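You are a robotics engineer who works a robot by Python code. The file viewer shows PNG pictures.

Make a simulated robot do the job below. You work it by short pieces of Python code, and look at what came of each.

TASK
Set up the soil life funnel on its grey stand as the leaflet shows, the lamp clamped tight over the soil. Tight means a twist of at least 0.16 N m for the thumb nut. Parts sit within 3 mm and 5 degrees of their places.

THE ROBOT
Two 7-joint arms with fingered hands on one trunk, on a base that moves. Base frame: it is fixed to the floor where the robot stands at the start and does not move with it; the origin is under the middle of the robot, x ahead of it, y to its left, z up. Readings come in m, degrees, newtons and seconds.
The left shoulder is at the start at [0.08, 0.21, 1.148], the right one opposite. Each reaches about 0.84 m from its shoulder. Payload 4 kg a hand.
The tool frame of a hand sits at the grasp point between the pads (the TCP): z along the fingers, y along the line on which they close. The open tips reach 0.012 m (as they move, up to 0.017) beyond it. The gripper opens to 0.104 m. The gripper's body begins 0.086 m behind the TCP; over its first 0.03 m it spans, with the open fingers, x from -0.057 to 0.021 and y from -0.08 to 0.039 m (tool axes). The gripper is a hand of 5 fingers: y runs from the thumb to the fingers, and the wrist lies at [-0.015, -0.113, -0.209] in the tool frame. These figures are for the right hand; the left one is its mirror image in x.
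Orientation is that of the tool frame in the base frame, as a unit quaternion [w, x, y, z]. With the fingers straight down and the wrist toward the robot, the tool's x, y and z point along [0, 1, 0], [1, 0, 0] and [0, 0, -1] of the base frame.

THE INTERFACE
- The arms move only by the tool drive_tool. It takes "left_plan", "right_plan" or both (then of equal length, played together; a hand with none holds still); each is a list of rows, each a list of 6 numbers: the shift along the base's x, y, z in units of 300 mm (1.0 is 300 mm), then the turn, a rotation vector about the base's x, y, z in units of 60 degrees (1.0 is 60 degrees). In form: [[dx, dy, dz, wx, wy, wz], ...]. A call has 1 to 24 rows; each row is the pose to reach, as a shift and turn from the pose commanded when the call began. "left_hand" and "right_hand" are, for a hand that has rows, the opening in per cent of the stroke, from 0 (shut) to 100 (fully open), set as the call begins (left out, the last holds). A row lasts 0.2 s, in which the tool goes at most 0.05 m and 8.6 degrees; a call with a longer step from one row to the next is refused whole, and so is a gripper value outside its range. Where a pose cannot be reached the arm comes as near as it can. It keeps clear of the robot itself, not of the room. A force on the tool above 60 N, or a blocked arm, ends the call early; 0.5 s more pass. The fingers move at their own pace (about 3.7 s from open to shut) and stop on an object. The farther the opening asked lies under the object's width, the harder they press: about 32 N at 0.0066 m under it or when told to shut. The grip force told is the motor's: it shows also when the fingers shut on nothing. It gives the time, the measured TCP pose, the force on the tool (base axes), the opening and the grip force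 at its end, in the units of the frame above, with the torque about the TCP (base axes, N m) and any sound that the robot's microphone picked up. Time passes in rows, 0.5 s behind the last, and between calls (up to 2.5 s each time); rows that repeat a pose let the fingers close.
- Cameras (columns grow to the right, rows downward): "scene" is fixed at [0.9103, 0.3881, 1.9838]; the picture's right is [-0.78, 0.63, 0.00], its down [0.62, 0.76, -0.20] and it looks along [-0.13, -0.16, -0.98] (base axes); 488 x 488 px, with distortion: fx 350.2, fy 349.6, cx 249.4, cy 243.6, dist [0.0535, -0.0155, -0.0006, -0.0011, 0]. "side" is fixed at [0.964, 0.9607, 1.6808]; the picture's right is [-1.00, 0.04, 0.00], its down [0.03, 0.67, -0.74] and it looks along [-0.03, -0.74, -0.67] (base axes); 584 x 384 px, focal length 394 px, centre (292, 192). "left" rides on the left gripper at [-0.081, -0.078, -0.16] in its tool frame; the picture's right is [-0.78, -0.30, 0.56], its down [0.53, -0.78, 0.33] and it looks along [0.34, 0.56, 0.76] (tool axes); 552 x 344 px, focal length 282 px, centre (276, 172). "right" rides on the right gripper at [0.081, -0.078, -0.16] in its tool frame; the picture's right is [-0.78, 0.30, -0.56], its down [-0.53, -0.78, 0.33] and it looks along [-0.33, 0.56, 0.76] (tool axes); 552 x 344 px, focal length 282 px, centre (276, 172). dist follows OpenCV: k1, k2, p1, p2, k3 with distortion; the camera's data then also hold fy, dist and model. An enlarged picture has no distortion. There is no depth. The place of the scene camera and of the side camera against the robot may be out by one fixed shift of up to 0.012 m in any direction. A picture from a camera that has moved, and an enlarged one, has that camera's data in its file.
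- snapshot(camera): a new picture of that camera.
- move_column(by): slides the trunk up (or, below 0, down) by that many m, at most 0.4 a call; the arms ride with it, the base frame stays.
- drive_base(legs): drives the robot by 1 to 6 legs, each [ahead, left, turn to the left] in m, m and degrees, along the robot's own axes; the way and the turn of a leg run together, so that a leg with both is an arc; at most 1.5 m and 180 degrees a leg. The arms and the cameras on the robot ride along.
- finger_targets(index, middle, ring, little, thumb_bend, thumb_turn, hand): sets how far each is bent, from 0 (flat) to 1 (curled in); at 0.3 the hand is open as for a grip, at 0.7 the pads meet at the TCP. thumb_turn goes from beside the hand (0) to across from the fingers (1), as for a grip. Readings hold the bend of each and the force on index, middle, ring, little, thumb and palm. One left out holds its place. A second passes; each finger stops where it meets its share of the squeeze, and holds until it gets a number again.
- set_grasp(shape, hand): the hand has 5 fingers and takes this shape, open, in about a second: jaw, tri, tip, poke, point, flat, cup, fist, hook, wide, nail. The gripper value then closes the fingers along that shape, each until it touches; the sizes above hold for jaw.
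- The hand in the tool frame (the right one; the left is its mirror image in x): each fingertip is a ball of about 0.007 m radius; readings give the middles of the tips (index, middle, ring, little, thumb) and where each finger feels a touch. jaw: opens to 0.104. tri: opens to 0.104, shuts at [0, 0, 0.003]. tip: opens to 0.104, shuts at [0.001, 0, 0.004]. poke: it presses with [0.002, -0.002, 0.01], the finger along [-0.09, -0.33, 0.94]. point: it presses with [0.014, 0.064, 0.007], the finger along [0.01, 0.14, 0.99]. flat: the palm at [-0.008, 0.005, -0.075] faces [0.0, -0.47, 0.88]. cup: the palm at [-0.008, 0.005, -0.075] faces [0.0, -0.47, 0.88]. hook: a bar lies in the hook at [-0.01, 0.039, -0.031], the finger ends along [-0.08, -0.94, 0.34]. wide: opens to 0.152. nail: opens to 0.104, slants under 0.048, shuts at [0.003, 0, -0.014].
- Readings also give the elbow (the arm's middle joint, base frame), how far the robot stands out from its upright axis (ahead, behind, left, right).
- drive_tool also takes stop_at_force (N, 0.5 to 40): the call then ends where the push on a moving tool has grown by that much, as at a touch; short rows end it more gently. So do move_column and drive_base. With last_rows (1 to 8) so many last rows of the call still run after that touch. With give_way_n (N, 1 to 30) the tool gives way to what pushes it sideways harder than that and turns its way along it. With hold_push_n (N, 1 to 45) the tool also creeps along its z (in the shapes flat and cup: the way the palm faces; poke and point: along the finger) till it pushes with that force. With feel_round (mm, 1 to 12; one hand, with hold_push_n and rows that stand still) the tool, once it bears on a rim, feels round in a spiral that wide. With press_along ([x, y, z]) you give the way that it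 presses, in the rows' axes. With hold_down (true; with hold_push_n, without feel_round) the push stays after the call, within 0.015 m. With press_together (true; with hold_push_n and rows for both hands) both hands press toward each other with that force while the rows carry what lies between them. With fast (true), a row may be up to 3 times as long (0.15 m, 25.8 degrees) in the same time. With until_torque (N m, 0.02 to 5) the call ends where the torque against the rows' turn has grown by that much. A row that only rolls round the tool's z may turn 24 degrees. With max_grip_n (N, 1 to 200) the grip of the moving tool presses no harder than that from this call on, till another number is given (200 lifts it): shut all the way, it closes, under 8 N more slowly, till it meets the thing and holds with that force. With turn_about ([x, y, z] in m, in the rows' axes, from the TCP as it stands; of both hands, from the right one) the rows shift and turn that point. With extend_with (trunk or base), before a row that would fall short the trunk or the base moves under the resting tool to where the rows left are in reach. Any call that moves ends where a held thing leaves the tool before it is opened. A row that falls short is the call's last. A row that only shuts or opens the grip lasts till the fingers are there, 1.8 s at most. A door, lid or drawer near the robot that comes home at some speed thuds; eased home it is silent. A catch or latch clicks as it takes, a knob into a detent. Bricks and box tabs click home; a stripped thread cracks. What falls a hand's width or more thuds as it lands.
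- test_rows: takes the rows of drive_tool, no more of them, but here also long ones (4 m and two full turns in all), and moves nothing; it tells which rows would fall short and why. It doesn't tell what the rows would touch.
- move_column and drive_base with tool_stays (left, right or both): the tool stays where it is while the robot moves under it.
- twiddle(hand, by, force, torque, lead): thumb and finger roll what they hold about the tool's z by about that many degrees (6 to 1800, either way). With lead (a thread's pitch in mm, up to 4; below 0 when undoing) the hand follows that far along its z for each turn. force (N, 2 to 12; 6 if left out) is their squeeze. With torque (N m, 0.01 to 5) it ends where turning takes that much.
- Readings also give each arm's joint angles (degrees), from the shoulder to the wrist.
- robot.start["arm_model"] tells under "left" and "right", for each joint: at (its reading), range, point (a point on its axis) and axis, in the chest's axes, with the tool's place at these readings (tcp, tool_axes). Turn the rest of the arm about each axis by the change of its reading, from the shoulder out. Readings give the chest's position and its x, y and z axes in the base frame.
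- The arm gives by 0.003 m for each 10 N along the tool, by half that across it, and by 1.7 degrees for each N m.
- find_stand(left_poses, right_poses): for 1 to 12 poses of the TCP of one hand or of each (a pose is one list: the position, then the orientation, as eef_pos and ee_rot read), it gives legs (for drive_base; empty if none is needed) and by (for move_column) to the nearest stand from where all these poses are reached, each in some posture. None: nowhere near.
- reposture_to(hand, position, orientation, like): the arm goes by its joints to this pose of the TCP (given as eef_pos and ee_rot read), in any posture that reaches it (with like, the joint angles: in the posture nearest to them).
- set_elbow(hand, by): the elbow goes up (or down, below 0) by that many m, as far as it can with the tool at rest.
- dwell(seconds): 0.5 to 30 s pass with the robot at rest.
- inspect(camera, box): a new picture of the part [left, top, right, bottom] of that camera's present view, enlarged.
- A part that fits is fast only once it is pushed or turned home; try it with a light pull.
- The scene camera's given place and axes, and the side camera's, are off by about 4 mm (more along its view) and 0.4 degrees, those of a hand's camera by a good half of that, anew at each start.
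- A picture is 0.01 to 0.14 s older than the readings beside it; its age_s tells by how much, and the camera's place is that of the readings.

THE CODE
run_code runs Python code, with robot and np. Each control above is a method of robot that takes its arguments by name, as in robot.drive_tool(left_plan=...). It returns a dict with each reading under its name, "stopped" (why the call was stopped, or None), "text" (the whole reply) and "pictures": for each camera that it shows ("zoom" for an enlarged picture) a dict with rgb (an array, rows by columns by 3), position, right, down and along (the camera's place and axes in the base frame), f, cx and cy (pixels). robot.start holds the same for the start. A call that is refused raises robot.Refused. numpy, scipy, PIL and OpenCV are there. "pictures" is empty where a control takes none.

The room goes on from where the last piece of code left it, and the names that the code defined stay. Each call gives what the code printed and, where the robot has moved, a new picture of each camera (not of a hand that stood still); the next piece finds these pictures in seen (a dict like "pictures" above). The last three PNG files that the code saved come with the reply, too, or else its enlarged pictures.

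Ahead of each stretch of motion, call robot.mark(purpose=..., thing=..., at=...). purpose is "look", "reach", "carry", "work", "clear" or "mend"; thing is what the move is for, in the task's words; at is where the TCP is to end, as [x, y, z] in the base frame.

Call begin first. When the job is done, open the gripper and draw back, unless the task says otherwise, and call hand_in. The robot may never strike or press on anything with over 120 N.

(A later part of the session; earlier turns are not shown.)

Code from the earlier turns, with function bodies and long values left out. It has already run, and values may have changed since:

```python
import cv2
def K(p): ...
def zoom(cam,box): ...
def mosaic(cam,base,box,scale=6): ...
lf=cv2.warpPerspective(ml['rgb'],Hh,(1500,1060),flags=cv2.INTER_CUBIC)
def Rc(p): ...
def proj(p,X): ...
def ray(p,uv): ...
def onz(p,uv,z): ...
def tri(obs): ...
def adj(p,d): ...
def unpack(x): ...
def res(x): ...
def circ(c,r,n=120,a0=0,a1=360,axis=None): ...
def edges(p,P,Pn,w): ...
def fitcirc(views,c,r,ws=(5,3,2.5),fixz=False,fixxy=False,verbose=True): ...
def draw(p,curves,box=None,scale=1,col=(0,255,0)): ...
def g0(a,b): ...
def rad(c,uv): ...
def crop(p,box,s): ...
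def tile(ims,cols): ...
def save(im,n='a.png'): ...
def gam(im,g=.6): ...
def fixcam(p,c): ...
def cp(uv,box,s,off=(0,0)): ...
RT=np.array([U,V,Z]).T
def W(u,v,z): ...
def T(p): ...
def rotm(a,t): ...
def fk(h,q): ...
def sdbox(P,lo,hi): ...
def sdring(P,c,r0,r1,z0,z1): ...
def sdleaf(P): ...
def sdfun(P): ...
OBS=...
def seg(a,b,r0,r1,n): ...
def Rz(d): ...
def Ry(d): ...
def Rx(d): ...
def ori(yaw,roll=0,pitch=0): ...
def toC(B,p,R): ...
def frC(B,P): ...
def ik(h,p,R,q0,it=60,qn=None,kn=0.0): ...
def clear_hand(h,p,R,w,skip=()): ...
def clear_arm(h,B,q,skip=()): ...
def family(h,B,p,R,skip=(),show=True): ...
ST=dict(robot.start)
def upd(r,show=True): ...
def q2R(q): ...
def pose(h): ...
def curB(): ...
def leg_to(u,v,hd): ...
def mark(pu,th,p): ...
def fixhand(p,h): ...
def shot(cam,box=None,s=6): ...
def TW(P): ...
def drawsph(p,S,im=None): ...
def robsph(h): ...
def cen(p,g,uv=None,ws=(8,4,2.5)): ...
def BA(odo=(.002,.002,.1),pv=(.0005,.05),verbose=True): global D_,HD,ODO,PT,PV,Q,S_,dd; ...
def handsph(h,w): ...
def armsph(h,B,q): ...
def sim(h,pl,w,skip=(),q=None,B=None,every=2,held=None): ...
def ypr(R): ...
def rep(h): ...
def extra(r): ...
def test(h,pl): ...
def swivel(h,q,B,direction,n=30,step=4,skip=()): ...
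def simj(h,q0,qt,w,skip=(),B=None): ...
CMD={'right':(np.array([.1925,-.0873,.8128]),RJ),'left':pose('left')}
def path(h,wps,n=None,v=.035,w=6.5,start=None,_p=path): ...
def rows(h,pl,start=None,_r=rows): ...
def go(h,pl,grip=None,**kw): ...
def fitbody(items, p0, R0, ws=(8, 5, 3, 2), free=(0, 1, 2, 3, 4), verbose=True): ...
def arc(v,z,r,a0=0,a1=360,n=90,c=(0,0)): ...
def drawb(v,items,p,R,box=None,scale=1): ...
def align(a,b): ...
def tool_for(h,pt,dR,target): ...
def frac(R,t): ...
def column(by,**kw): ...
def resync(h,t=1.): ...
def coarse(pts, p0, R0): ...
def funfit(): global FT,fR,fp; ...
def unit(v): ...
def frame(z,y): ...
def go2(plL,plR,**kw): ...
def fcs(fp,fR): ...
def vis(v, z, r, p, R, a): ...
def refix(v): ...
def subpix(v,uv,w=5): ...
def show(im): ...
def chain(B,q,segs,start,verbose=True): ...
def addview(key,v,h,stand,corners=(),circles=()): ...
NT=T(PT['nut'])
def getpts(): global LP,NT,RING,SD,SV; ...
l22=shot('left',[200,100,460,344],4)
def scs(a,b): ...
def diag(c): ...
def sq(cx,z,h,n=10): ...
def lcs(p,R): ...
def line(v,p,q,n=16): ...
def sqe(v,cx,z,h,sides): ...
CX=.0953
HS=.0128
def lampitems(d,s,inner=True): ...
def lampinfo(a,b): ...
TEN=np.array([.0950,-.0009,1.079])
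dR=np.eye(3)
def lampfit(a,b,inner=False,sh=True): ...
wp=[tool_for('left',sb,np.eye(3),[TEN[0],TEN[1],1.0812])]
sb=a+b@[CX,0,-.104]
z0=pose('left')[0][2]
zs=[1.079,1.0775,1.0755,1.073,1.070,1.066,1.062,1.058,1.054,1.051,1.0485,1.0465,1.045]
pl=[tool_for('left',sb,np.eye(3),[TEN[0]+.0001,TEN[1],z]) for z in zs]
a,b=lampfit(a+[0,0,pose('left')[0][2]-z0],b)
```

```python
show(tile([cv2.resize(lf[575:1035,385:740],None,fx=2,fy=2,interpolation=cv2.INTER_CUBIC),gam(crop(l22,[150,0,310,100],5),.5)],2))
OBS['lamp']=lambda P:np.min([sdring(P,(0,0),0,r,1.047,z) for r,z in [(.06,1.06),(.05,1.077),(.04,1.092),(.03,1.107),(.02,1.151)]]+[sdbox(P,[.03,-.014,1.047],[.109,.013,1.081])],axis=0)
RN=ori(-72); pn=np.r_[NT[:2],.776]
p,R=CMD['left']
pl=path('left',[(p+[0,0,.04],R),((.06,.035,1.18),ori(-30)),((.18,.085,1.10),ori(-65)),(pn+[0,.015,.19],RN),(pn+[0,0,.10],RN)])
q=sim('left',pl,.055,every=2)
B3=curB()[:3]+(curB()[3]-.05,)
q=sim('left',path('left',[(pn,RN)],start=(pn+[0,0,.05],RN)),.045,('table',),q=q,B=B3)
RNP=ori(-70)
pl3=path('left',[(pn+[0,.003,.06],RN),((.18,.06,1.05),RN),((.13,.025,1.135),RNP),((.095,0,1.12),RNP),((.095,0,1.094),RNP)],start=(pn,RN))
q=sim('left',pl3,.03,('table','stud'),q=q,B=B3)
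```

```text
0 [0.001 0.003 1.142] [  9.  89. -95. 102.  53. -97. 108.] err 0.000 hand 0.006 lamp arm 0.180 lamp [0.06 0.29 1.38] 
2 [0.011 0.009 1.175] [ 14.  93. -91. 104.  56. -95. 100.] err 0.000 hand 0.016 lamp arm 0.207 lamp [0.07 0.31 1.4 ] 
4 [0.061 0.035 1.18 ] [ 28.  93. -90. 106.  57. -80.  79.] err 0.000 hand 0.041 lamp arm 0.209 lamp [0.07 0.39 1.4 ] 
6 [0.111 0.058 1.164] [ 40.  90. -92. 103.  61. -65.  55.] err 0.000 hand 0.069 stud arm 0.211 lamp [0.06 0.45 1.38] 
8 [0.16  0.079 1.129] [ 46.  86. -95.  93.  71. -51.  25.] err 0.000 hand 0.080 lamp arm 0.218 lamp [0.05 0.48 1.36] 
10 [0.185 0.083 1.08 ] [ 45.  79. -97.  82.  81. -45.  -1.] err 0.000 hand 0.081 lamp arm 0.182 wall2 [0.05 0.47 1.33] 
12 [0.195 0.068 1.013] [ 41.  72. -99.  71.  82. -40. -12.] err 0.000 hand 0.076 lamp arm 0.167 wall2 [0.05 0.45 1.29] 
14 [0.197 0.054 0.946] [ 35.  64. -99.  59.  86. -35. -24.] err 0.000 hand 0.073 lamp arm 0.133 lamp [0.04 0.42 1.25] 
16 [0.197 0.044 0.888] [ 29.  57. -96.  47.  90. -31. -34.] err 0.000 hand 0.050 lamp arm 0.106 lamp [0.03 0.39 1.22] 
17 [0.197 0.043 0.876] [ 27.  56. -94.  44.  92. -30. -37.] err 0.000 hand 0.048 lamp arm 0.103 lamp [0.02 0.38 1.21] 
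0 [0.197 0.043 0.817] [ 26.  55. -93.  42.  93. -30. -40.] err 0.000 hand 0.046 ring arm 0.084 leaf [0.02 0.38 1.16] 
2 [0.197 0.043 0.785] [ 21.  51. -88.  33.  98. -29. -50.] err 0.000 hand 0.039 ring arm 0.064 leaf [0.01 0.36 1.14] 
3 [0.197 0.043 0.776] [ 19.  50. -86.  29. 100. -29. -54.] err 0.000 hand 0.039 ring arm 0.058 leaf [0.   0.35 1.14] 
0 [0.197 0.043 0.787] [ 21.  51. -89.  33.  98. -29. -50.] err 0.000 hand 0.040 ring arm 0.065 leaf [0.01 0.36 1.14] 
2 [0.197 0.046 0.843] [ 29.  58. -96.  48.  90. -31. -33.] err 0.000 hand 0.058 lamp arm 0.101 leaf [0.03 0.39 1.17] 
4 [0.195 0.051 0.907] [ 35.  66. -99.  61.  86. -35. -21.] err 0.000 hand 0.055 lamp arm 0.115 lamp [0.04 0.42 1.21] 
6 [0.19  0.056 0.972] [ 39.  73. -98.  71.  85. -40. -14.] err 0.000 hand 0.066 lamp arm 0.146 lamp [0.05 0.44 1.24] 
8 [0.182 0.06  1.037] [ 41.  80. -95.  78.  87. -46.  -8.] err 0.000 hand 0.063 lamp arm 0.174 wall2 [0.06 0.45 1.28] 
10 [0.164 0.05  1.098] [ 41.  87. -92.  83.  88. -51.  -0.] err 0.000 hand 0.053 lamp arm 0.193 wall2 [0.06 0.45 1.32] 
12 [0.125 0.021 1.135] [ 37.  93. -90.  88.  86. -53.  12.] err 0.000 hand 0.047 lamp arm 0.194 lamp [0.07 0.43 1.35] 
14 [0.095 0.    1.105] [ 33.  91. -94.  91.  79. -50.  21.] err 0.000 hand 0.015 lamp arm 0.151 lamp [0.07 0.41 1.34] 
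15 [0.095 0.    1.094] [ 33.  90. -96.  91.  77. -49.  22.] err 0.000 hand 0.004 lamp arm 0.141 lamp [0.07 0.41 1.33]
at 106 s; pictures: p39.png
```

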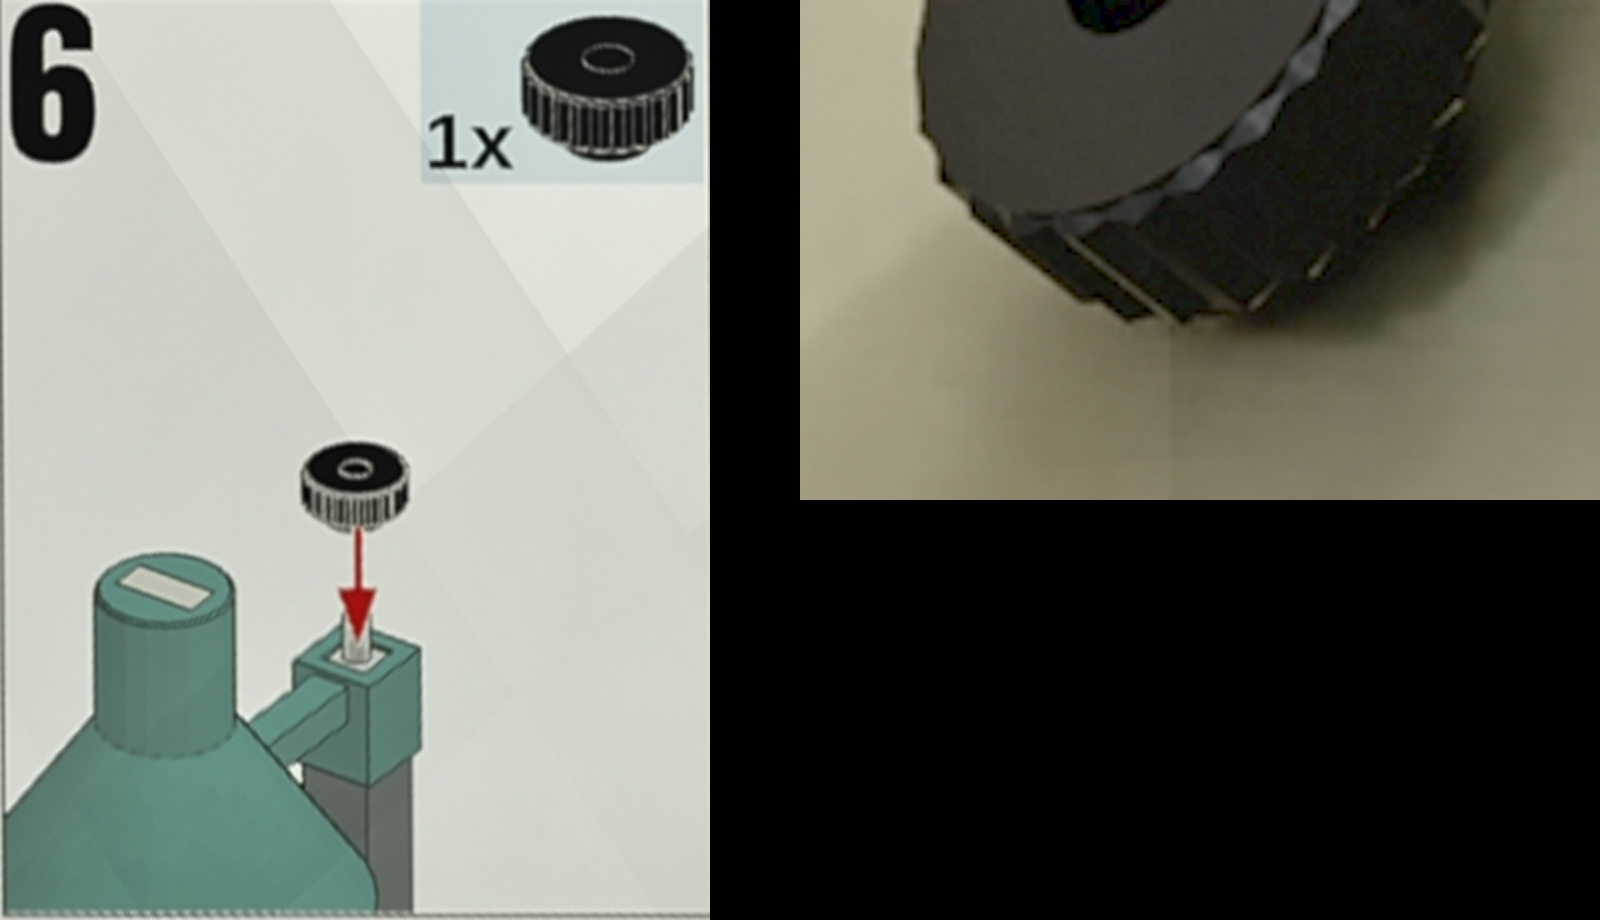

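```python
mark('clear','lamp',(.02,.01,1.18))
r=go('left',[CMD['left']],grip=56)
mark('reach','thumb nut',pn)
r=go('left',pl)
if r['stopped'] is None:
    column(-.05)
    r=upd(robot.set_grasp(shape='tip',hand='left'),False); rep('left'); extra(r)
    l30=shot('left',[240,130,380,320],6); show(gam(draw(l30,[circ(PT['nut'],.015,60),circ(PT['nut'],.0042,20),circ(PT['nut']-[0,0,.011],.015,60)])))
    a,b=lampfit(a,b,sh=False)
```

```text
t 107.2 stopped None | left [0.0032 0.0038 1.1307] yaw/roll/pitch [-11.38   0.2    0.43] F [-0.   0.7 -0.2] M [-0.01 -0.02  0.01] w 0.058 grip 0.0 [0.1, 0.1, 0.0, 0.0, 0.0, 0.0]
   q [8.5, 88.4, -96.8, 102.3, 52.0, -97.6, 110.5] elbow [0.069 0.284 1.37 ] chest z 1.3784 tips [[-0.0091, 0.0361, 0.0039], [0.0086, 0.0356, 0.0042], [0.0249, -0.0064, -0.0577], [0.0368, -0.0084, -0.0622], [-0.0005, -0.0368, 0.0025]]
   > left_mean force: [-0.59, -0.22, -0.2]
   > right_mean force: [-0.09, -0.09, 0.3]
   > left joints allow a turn about the tool's z of: [250.0, -80.0]
   meas-cmd [0.0018 0.0004 0.0006]
t 111.3 stopped None | left [0.1978 0.0419 0.8757] yaw/roll/pitch [-71.89  -0.04   0.11] F [-1.   0.2  0.3] M [-0.03 -0.01 -0.01] w 0.0579 grip 0.1 [0.0, 0.0, 0.0, 0.1, 0.0, 0.0]
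   q [28.4, 56.2, -96.0, 46.8, 89.2, -29.5, -33.6] elbow [0.029 0.387 1.213] chest z 1.3789 tips [[-0.0091, 0.0361, 0.0039], [0.0086, 0.0356, 0.0042], [0.0252, -0.0072, -0.0548], [0.0365, -0.0083, -0.0615], [-0.0005, -0.0368, 0.0025]]
   > left joints allow a turn about the tool's z of: [40.0, 0.0]
   meas-cmd [ 0.0009 -0.0007 -0.0003]
right meas-cmd [ 0.0014 -0.0004  0.0017]
left meas-cmd [ 0.0007 -0.0005  0.0005]
t 113.4 stopped None | left [0.1975 0.0415 0.8258] yaw/roll/pitch [-71.75   0.11   0.04] F [ 0.3  0.9 -0.1] M [0.02 0.02 0.02] w 0.1022 grip 0.2 [0.1, 0.0, 0.0, 0.0, 0.1, 0.0]
   q [28.5, 56.2, -96.2, 46.9, 89.2, -29.4, -33.5] elbow [0.031 0.388 1.161] chest z 1.3273 tips [[-0.0021, 0.0573, 0.0034], [0.0095, -0.0031, -0.045], [0.0252, -0.0072, -0.0548], [0.0365, -0.0083, -0.0615], [0.0005, -0.0584, 0.0026]]
socket bottom [ 0.0959 -0.0005  1.0474] top [ 0.0946 -0.0008  1.0803] rot [ 0.43 -2.28 -0.01]
at 113 s; pictures: scene, right, left, side, p40.png
```

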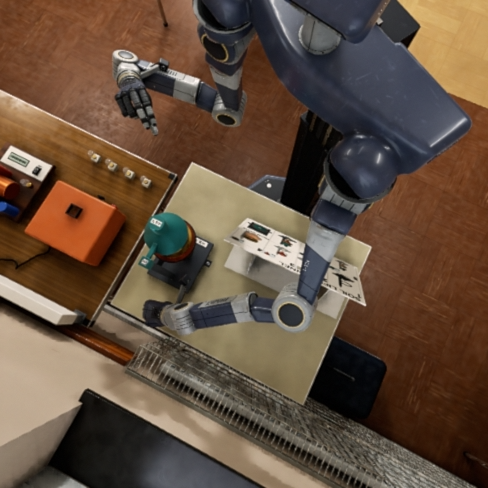

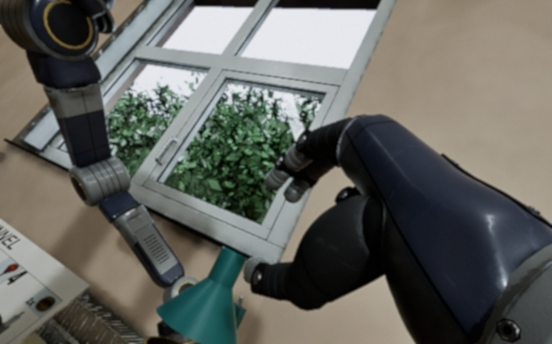

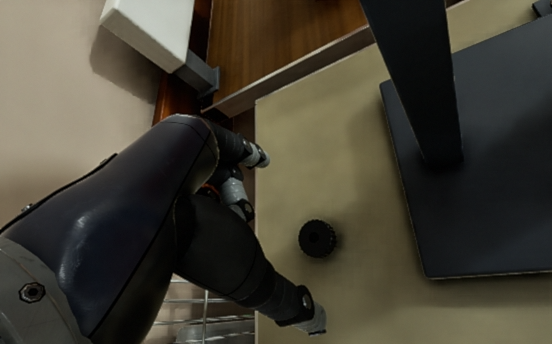

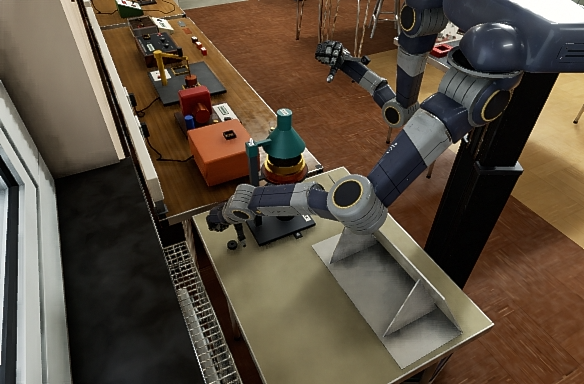

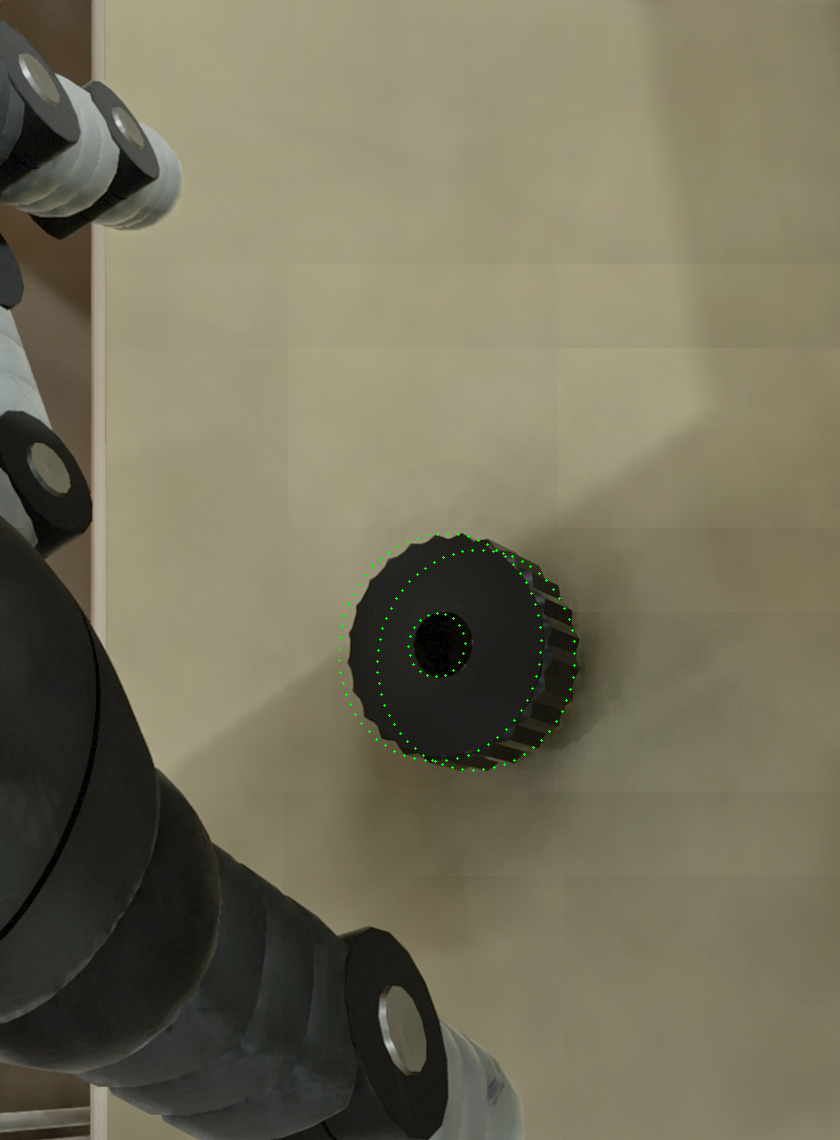

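```python
resync('left',.8)
NT2=np.array([.1962,.0427,.7784]); pn=np.r_[(NT2-RN@[-.0006,-.0015,0])[:2],.7765]
mark('reach','thumb nut',pn)
r=go('left',path('left',[(pn,RN)],n=8),grip=46)
l31=shot('left',[220,130,340,300],6)
x=fitcirc([l31],W(*NT2),.0042,ws=(8,4,2),fixz=True); pL,RLm=pose('left'); print('nut top in tool',RLm.T@(T(x[:3])-pL))
tips=[TW(pL+RLm@np.array(ST['left_fingertips'][i])) for i in (0,4)]
d31=shot('side',[190,205,287,269],6)
show(tile([gam(draw(l31,[circ(x[:3],.015,60)]+tips)),gam(draw(d31,tips,[130,80,400,330],3.5))],2))
```

```text
t 115.7 stopped None | left [0.1984 0.0414 0.777 ] yaw/roll/pitch [-71.75   0.11   0.04] F [-0.4 -0.1 -0.5] M [0.   0.05 0.03] w 0.0463 grip 0.0 [0.0, 0.0, 0.1, 0.0, 0.1, 0.0]
   q [21.6, 50.0, -87.6, 33.6, 95.8, -28.0, -49.3] elbow [0.009 0.357 1.134] chest z 1.3273 tips [[0.0003, 0.0304, 0.0038], [0.0088, -0.003, -0.0469], [0.0252, -0.0072, -0.0548], [0.0365, -0.0083, -0.0615], [-0.0007, -0.0316, 0.0038]]
   > left joints allow a turn about the tool's z of: [20.0, 0.0]
   meas-cmd [ 0.0012 -0.0001  0.0005]
c [1.104  0.1885 0.7784] dia 0.0086 med res 0.14 123
nut top in tool [-0.0004 -0.0016 -0.0014]
at 116 s; pictures: scene, left, side, p41.png
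```

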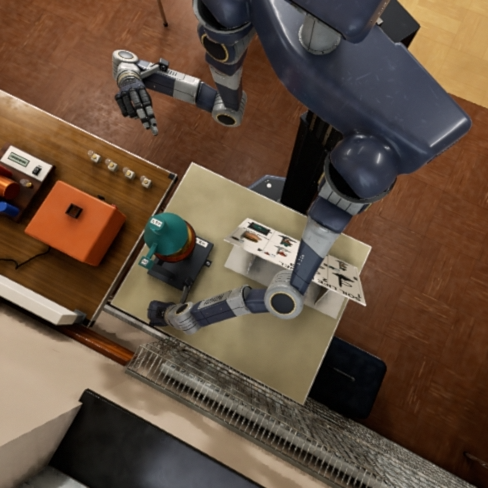

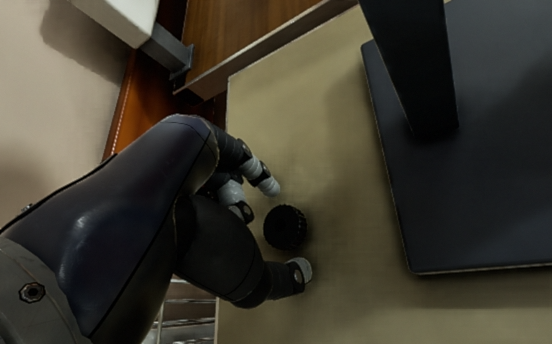

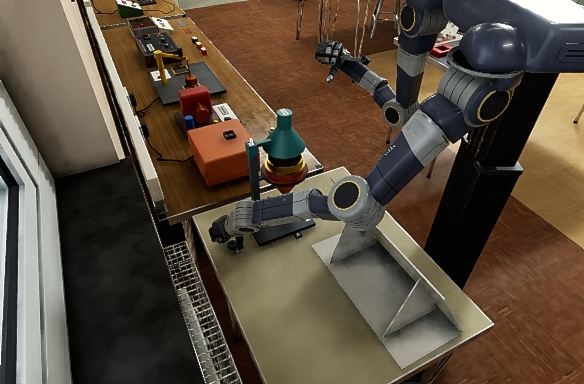

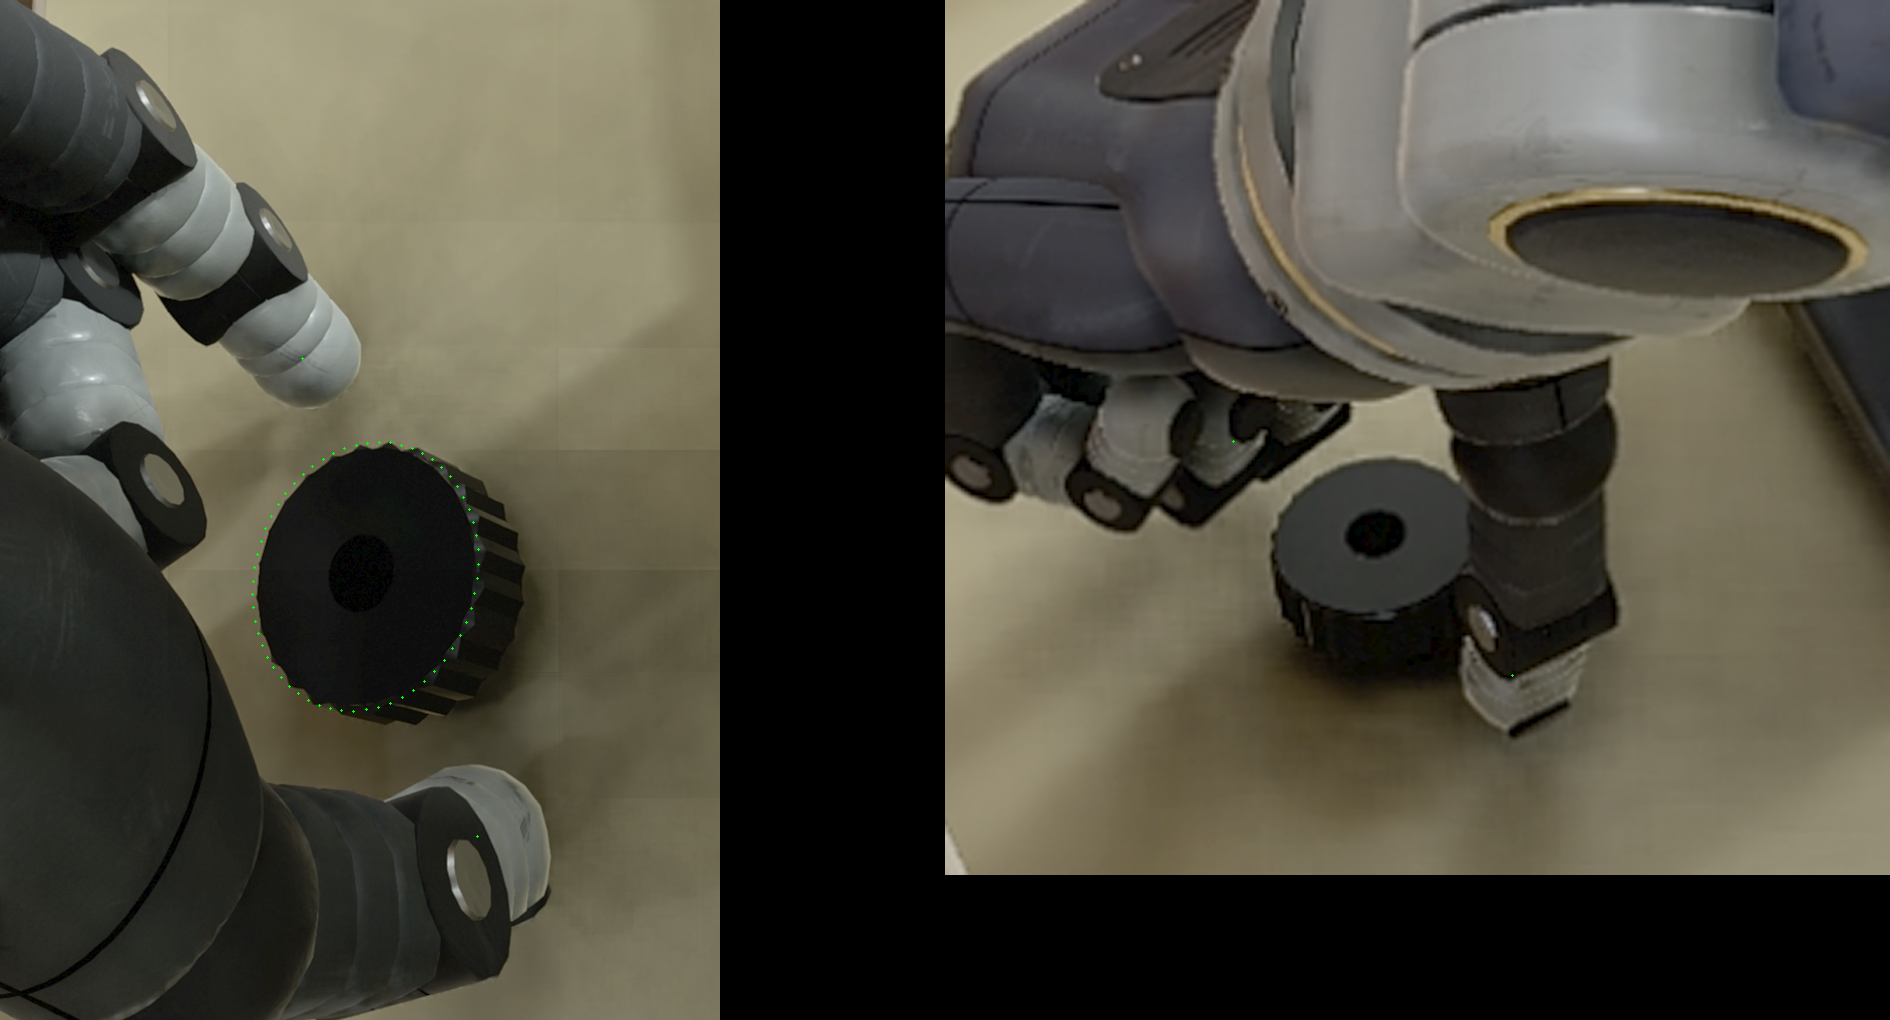

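```python
r=go('left',[CMD['left']]*2,grip=0,max_grip_n=7)
l32=shot('left',[220,130,340,300],6)
pL,RLm=pose('left'); it=[arc(l32,0,.0043,n=40)]
show(gam(draw(l32,[circ(x[:3],.015,60),circ(x[:3],.0043,20),circ(x[:3]-[0,0,.011],.015,60)]),.5))
```

```text
t 117.4 stopped None | left [0.1982 0.0411 0.7774] yaw/roll/pitch [-71.75   0.11   0.04] F [-0.1 -0.3  0.1] M [-0.   -0.01  0.04] w 0.0242 grip 7.2 [5.8, 0.0, 0.0, 0.0, 5.9, 0.0]
   q [21.6, 50.1, -87.7, 33.8, 95.7, -28.0, -49.1] elbow [0.012 0.358 1.132] chest z 1.3273 tips [[-0.0003, 0.018, 0.0041], [0.008, -0.0038, -0.0546], [0.0253, -0.0075, -0.0603], [0.036, -0.0066, -0.0673], [-0.0003, -0.0215, 0.0032]]
   > left_mean force: [0.1, -0.02, 0.19]
   > left_touch: [[-0.0011, 0.014, 0.004], -, -, -, [0.0024, -0.0155, 0.0039]]
   > right_mean force: [-0.22, 0.06, 0.1]
   > left joints allow a turn about the tool's z of: [20.0, 0.0]
   meas-cmd [ 0.0009 -0.0004  0.0009]
at 117 s; pictures: scene, left, side, p42.png
```

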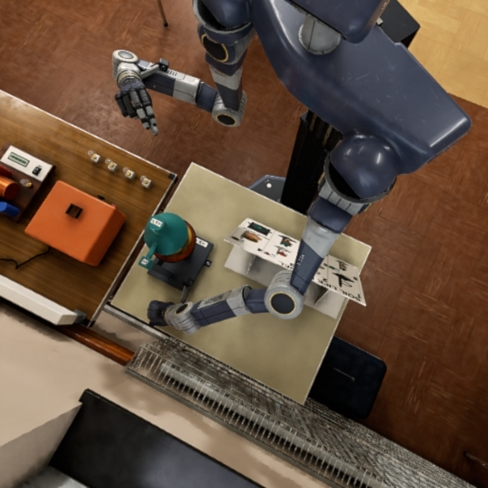

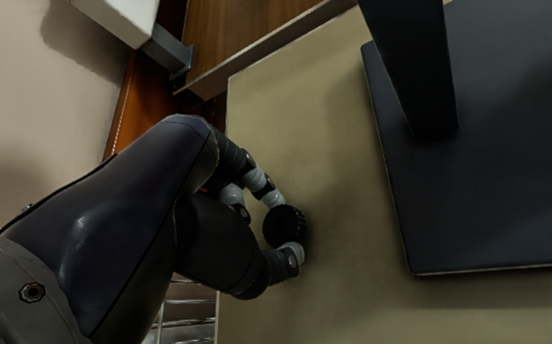

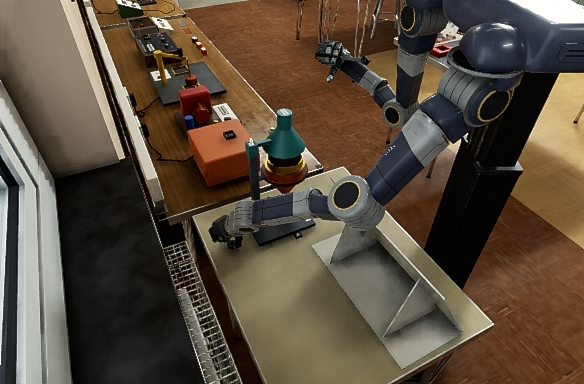

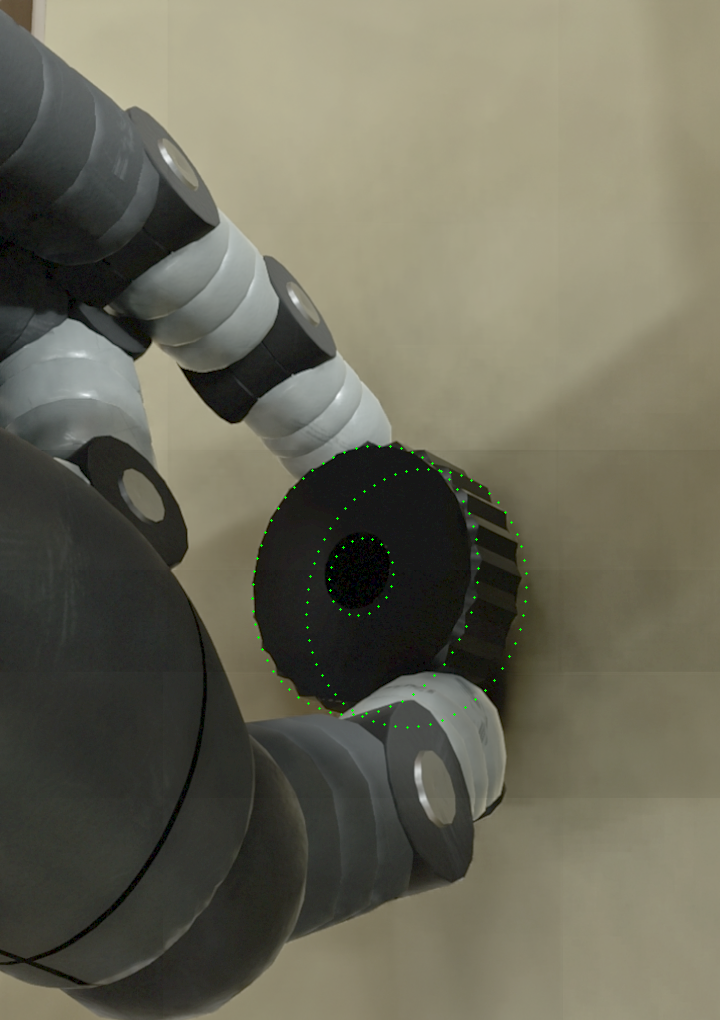

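```python
nt=np.array([0,-.001,-.001]); SDc=np.array([.0950,-.0010,1.095]); hovN=np.r_[SDc[:2],1.118]-RNP@nt-[.0008,0,0]
pl=path('left',[(pn+[0,.003,.06],RN),((.185,.06,1.04),RN),((.135,.027,1.135),RNP),(hovN+[.004,.002,.012],RNP),(hovN,RNP)],v=.032)
mark('carry','thumb nut',hovN-[0,0,.008])
r=go('left',pl+[pl[-1]])
def nutshots(): return shot('left',[220,150,340,300],6),shot('side',[205,105,302,169],6),shot('right',[195,255,287,312],6)
def ncs(a,b): return [TW(circ([0,0,z],r_,n)@b.T+a) for z,r_,n in((0,.0043,20),(0,.0142,50),(-.011,.0148,50))]+[TW(circ(SDc,.0032,12))]
l33,d33,r33=nutshots(); pL,RLm=pose('left'); na=pL+RLm@nt; nb=np.eye(3)
show(tile([gam(draw(l33,ncs(na,nb)+lcs(a,b)[2:3]),.5),gam(draw(d33,ncs(na,nb),[190,110,390,330],4),.5),gam(draw(r33,ncs(na,nb),None,1.4),.5)],2))
```

```text
t 121.0 stopped None | left [ 0.0933 -0.0026  1.1184] yaw/roll/pitch [-69.9    0.23   0.34] F [-1.4 -0.5 -0.1] M [-0.03 -0.01 -0.01] w 0.0241 grip 6.4 [5.8, 0.0, 0.1, 0.0, 5.9, 0.0]
   q [33.3, 92.3, -92.0, 93.3, 78.0, -52.9, 23.3] elbow [0.075 0.41  1.341] chest z 1.3268 tips [[-0.0003, 0.018, 0.0041], [0.0082, -0.0037, -0.0577], [0.0257, -0.0051, -0.0654], [0.0372, -0.0063, -0.0698], [-0.0003, -0.0215, 0.0032]]
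   > left_touch: [[-0.0005, 0.0145, 0.0043], -, -, -, [0.0017, -0.0158, 0.0029]]
   > left joints allow a turn about the tool's z of: [120.0, -170.0]
   meas-cmd [-0.0012 -0.0007  0.0014]
at 121 s; pictures: scene, left, side, p43.png
```

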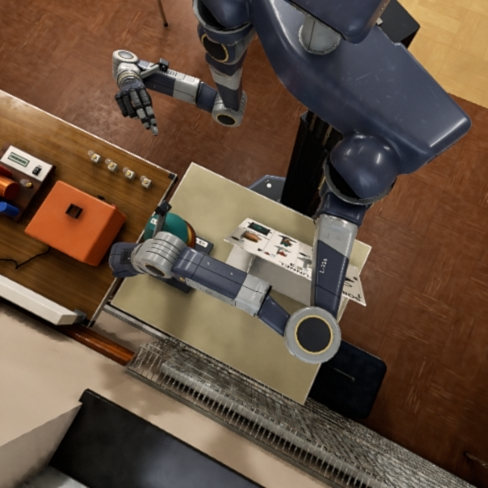

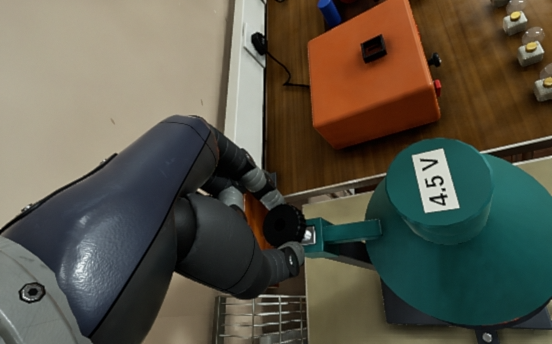

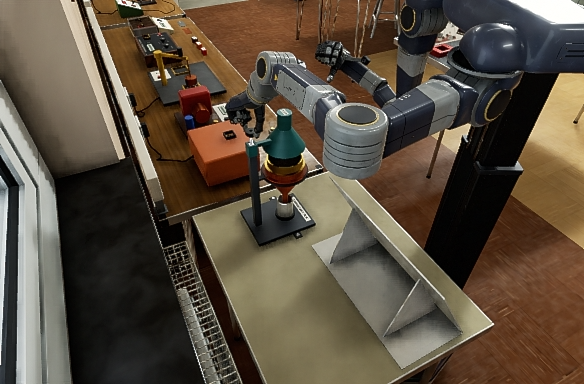

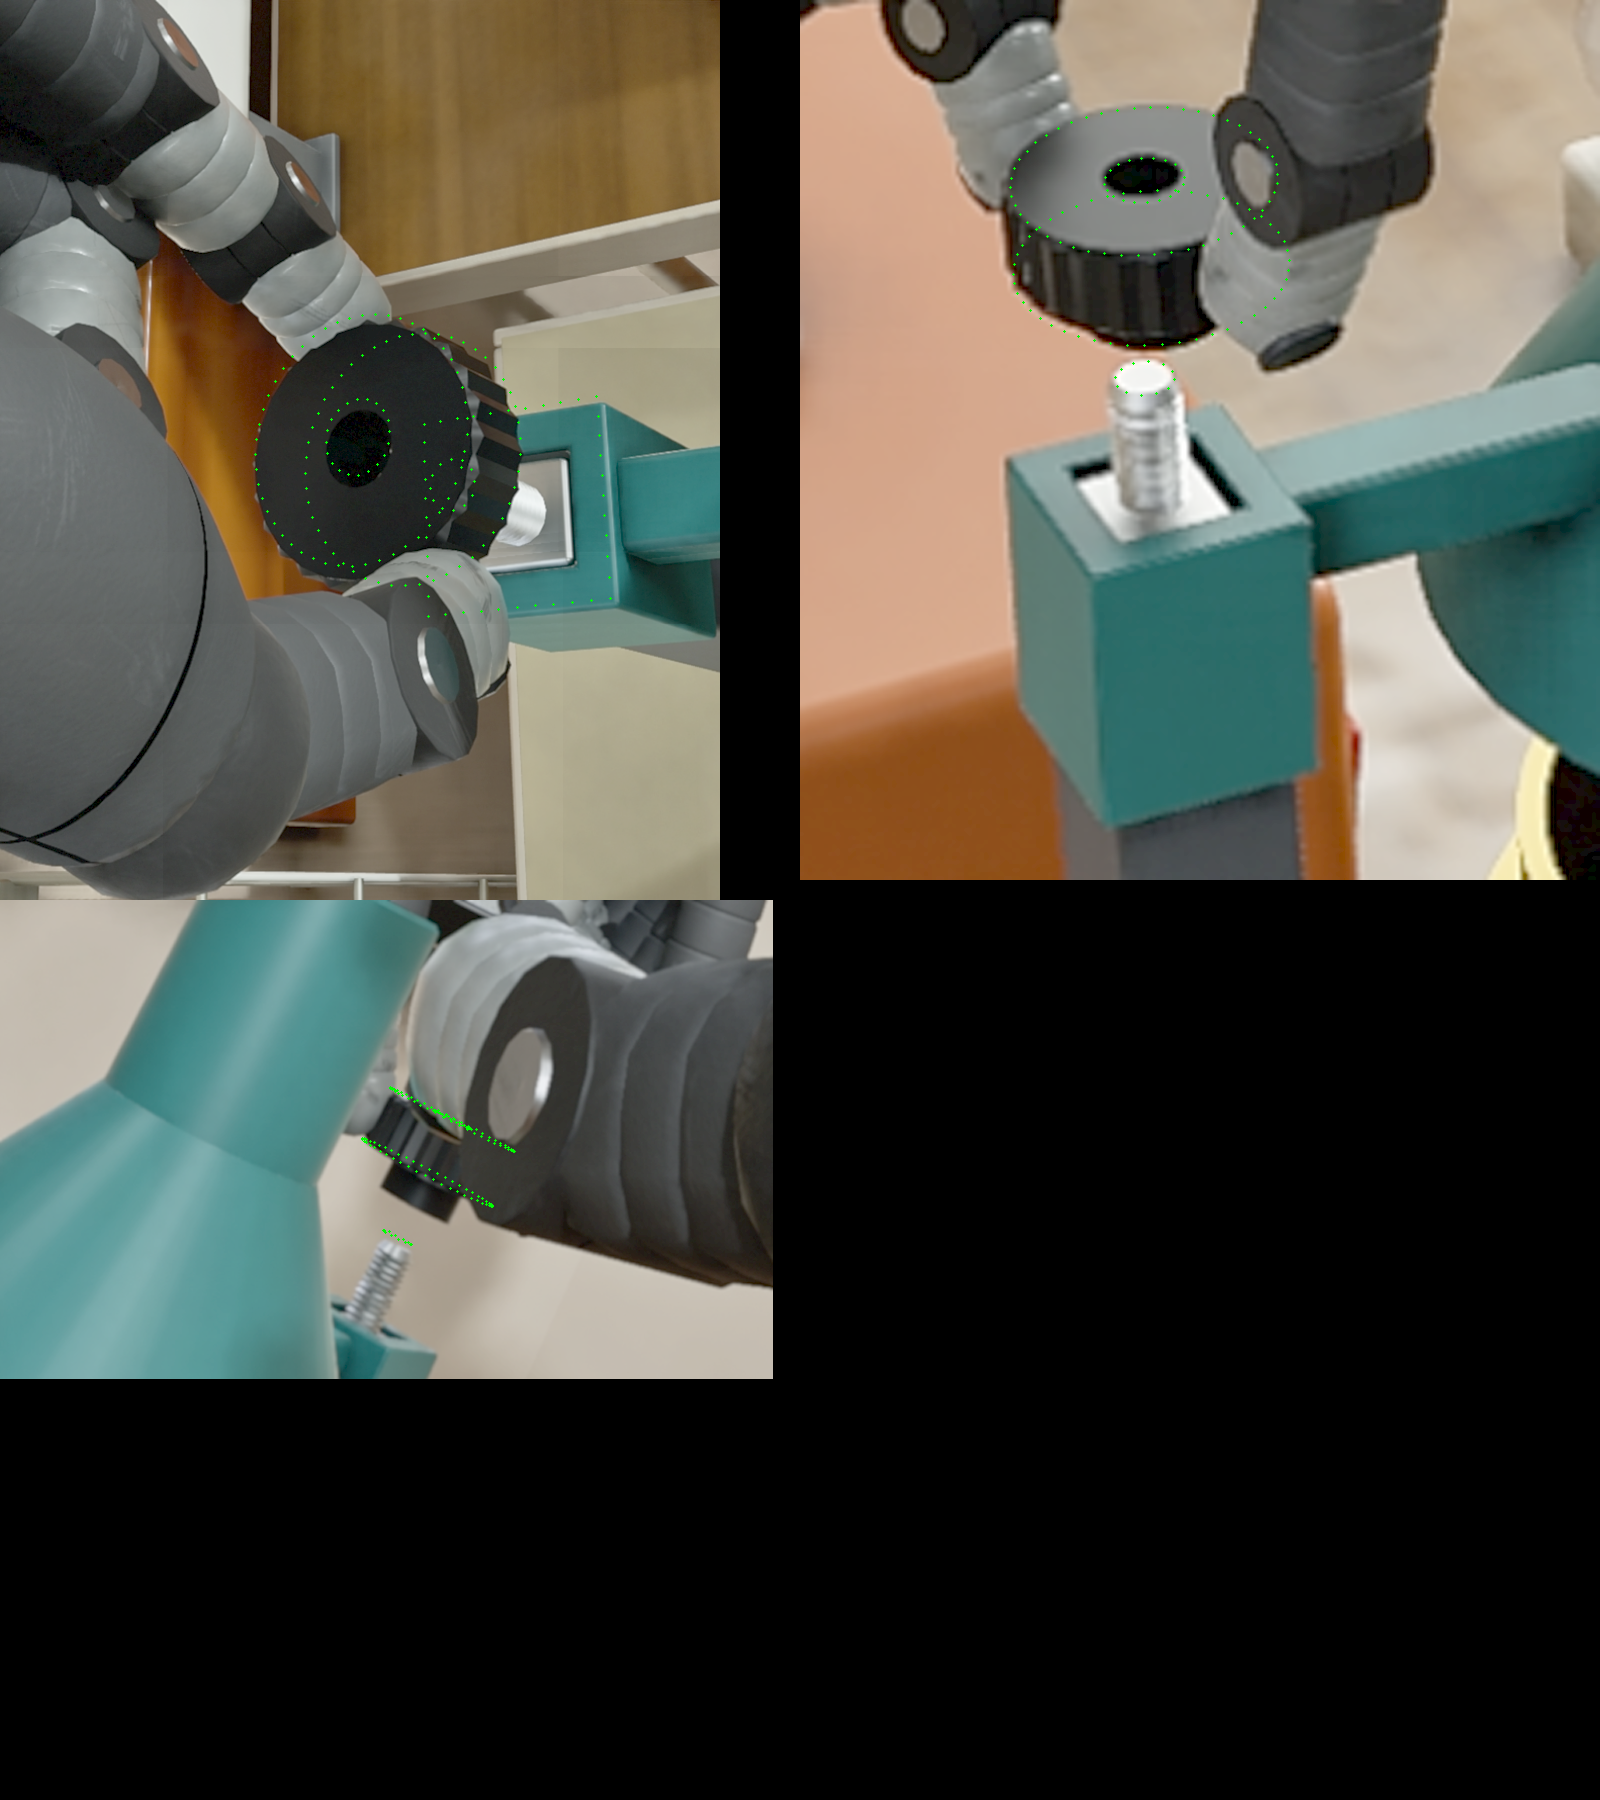

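```python
def shiftcam(v,P,uv):
    q=dict(v); e=np.array(uv)-proj(v,TW(P)); q['cx']=v['cx']+e[0]; q['cy']=v['cy']+e[1]; return q
x1=fitcirc([d33],TW(na),.0043,ws=(3,2),fixz=True); u_d=proj(d33,x1[:3])
x2=fitcirc([l33],onz(l33,(359,448),na[2]),.0043,ws=(5,3,2),fixz=True); u_l=proj(l33,x2[:3])
itl=sqe(l33,CX,-.071,HS,['x-'])+[line(l33,(CX-HS,-HS,-.071),(CX-.001,-HS,-.071)),line(l33,(CX-HS,HS,-.071),(CX-.001,HS,-.071))]
al,_=fitbody(itl,a,b,ws=(10,5,3),free=(0,1)); l33c=dict(l33); l33c['position']=l33['position']-RT@(al-a)
X,e=tri([(d33,u_d),(l33c,u_l)]); print('nut top',T(X),e,'cam shift',al-a)
r33c=shiftcam(r33,SDc,(397/1.4,344/1.4)); print('hub by right cam',proj(r33c,X-[0,0,.016])*1.4,(415,304))
print('stud by side',T(fitcirc([d33],TW(SDc),.003,ws=(2,2),fixz=True)[:3]))
show(gam(draw(r33c,[X-[0,0,.016],circ(X-[0,0,.016],.0075,30)]+[TW(SDc+[0,.006,-k*.002]) for k in range(8)],[225,130,375,330],5),.6))
```

```text
c [1.0272 0.1043 1.1194] dia 0.0079 med res 0.09 123
c [1.0263 0.1063 1.1194] dia 0.0087 med res 0.24 123
pos [-0.0046 -0.0003  1.1475] axis [-0.0398 -0.0074  0.9992] res [(16, 0.0), (16, 0.19), (16, 2.09)]
nut top [ 0.0934 -0.001   1.1204] [array([0.1, 0.1]), array([-0.3, -0.2])] cam shift [-0.0012  0.0009  0.    ]
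hub by right cam [416.1129 297.277 ] (415, 304)
c [1.0287 0.1061 1.095 ] dia 0.0062 med res 0.13 123
stud by side [ 0.095  -0.0015  1.095 ]
at 121 s; pictures: p44.png
```

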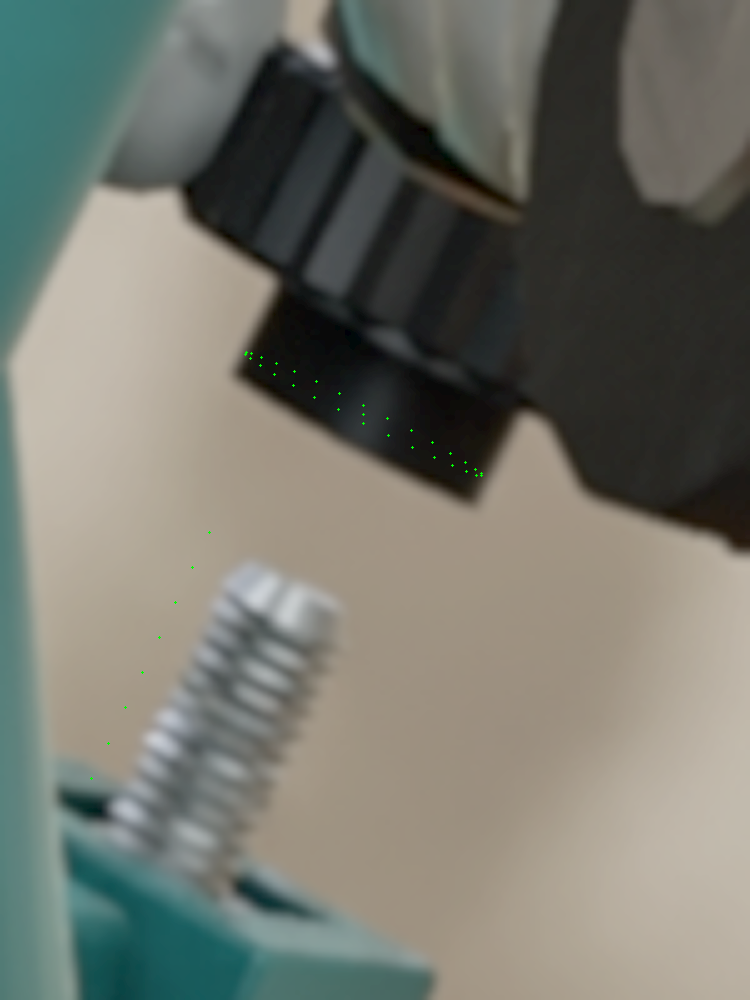

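```python
NX=T(X)
p,R=CMD['left']; tgt=p+[SDc[0]-NX[0],SDc[1]-NX[1]+.0002,-.0062]
r=go('left',path('left',[(tgt,R)],n=3))
def nutfit(NX,sh=True):
    l,d,rr=nutshots(); pL,RLm=pose('left')
    u_d=proj(d,fitcirc([d],TW(NX),.004,ws=(5,3,2),fixz=True,verbose=False)[:3])
    u_l=proj(l,fitcirc([l],onz(l,(359,448),NX[2]),.0043,ws=(14,8,4,2),fixz=True,verbose=False)[:3])
    lc=dict(l); lc['position']=l['position']-RT@(al-a)
    itl=sqe(lc,CX,-.071,HS,['x-'])+[line(lc,(CX-HS,-HS,-.071),(CX-.005,-HS,-.071)),line(lc,(CX-HS,HS,-.071),(CX-.005,HS,-.071))]
    a2,_=fitbody(itl,a,b,ws=(10,5,3),free=(0,1),verbose=False); lc['position']=lc['position']-RT@(a2-a)
    X,e=tri([(d,u_d),(lc,u_l)]); NX=T(X); print('nut top',NX,e,'off stud',NX[:2]-SDc[:2],'cam extra',a2-a)
    rc=shiftcam(rr,SDc,(397/1.4,344/1.4))
    if sh: show(tile([gam(draw(lc,ncs(NX,nb)[:2]+lcs(a,b)[2:3],[150,200,720,800],1.1),.5),gam(draw(d,ncs(NX,nb)[:2],[210,120,370,290],3.9),.5),gam(draw(rc,[circ(X-[0,0,.017],.0075,30)],[225,150,375,330],3.7),.6)],3))
    return NX
NX=nutfit(np.r_[SDc[:2],NX[2]-.0062])
```

```text
t 122.1 stopped None | left [ 0.0959 -0.0021  1.1107] yaw/roll/pitch [-69.9    0.23   0.34] F [-1.1 -0.3  0. ] M [-0.    0.02  0.02] w 0.0241 grip 7.1 [5.8, 0.1, 0.0, 0.0, 5.8, 0.1]
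   q [33.2, 92.6, -93.4, 92.7, 78.5, -51.3, 22.9] elbow [0.075 0.41  1.341] chest z 1.3252 tips [[-0.0003, 0.018, 0.0041], [0.0082, -0.0037, -0.0577], [0.0257, -0.0051, -0.0654], [0.0372, -0.0063, -0.0698], [-0.0003, -0.0215, 0.0032]]
   > left_touch: [[-0.0013, 0.0139, 0.0043], -, -, -, [0.0015, -0.0159, 0.0024]]
   > left joints allow a turn about the tool's z of: [120.0, -170.0]
   meas-cmd [-0.0002 -0.0004 -0.0001]
nut top [ 0.0962 -0.0013  1.1133] [array([0., 0.]), array([-0.1, -0.1])] off stud [ 0.0012 -0.0003] cam extra [ 0.0003 -0.0003  0.    ]
at 122 s; pictures: scene, left, side, p45.png
```

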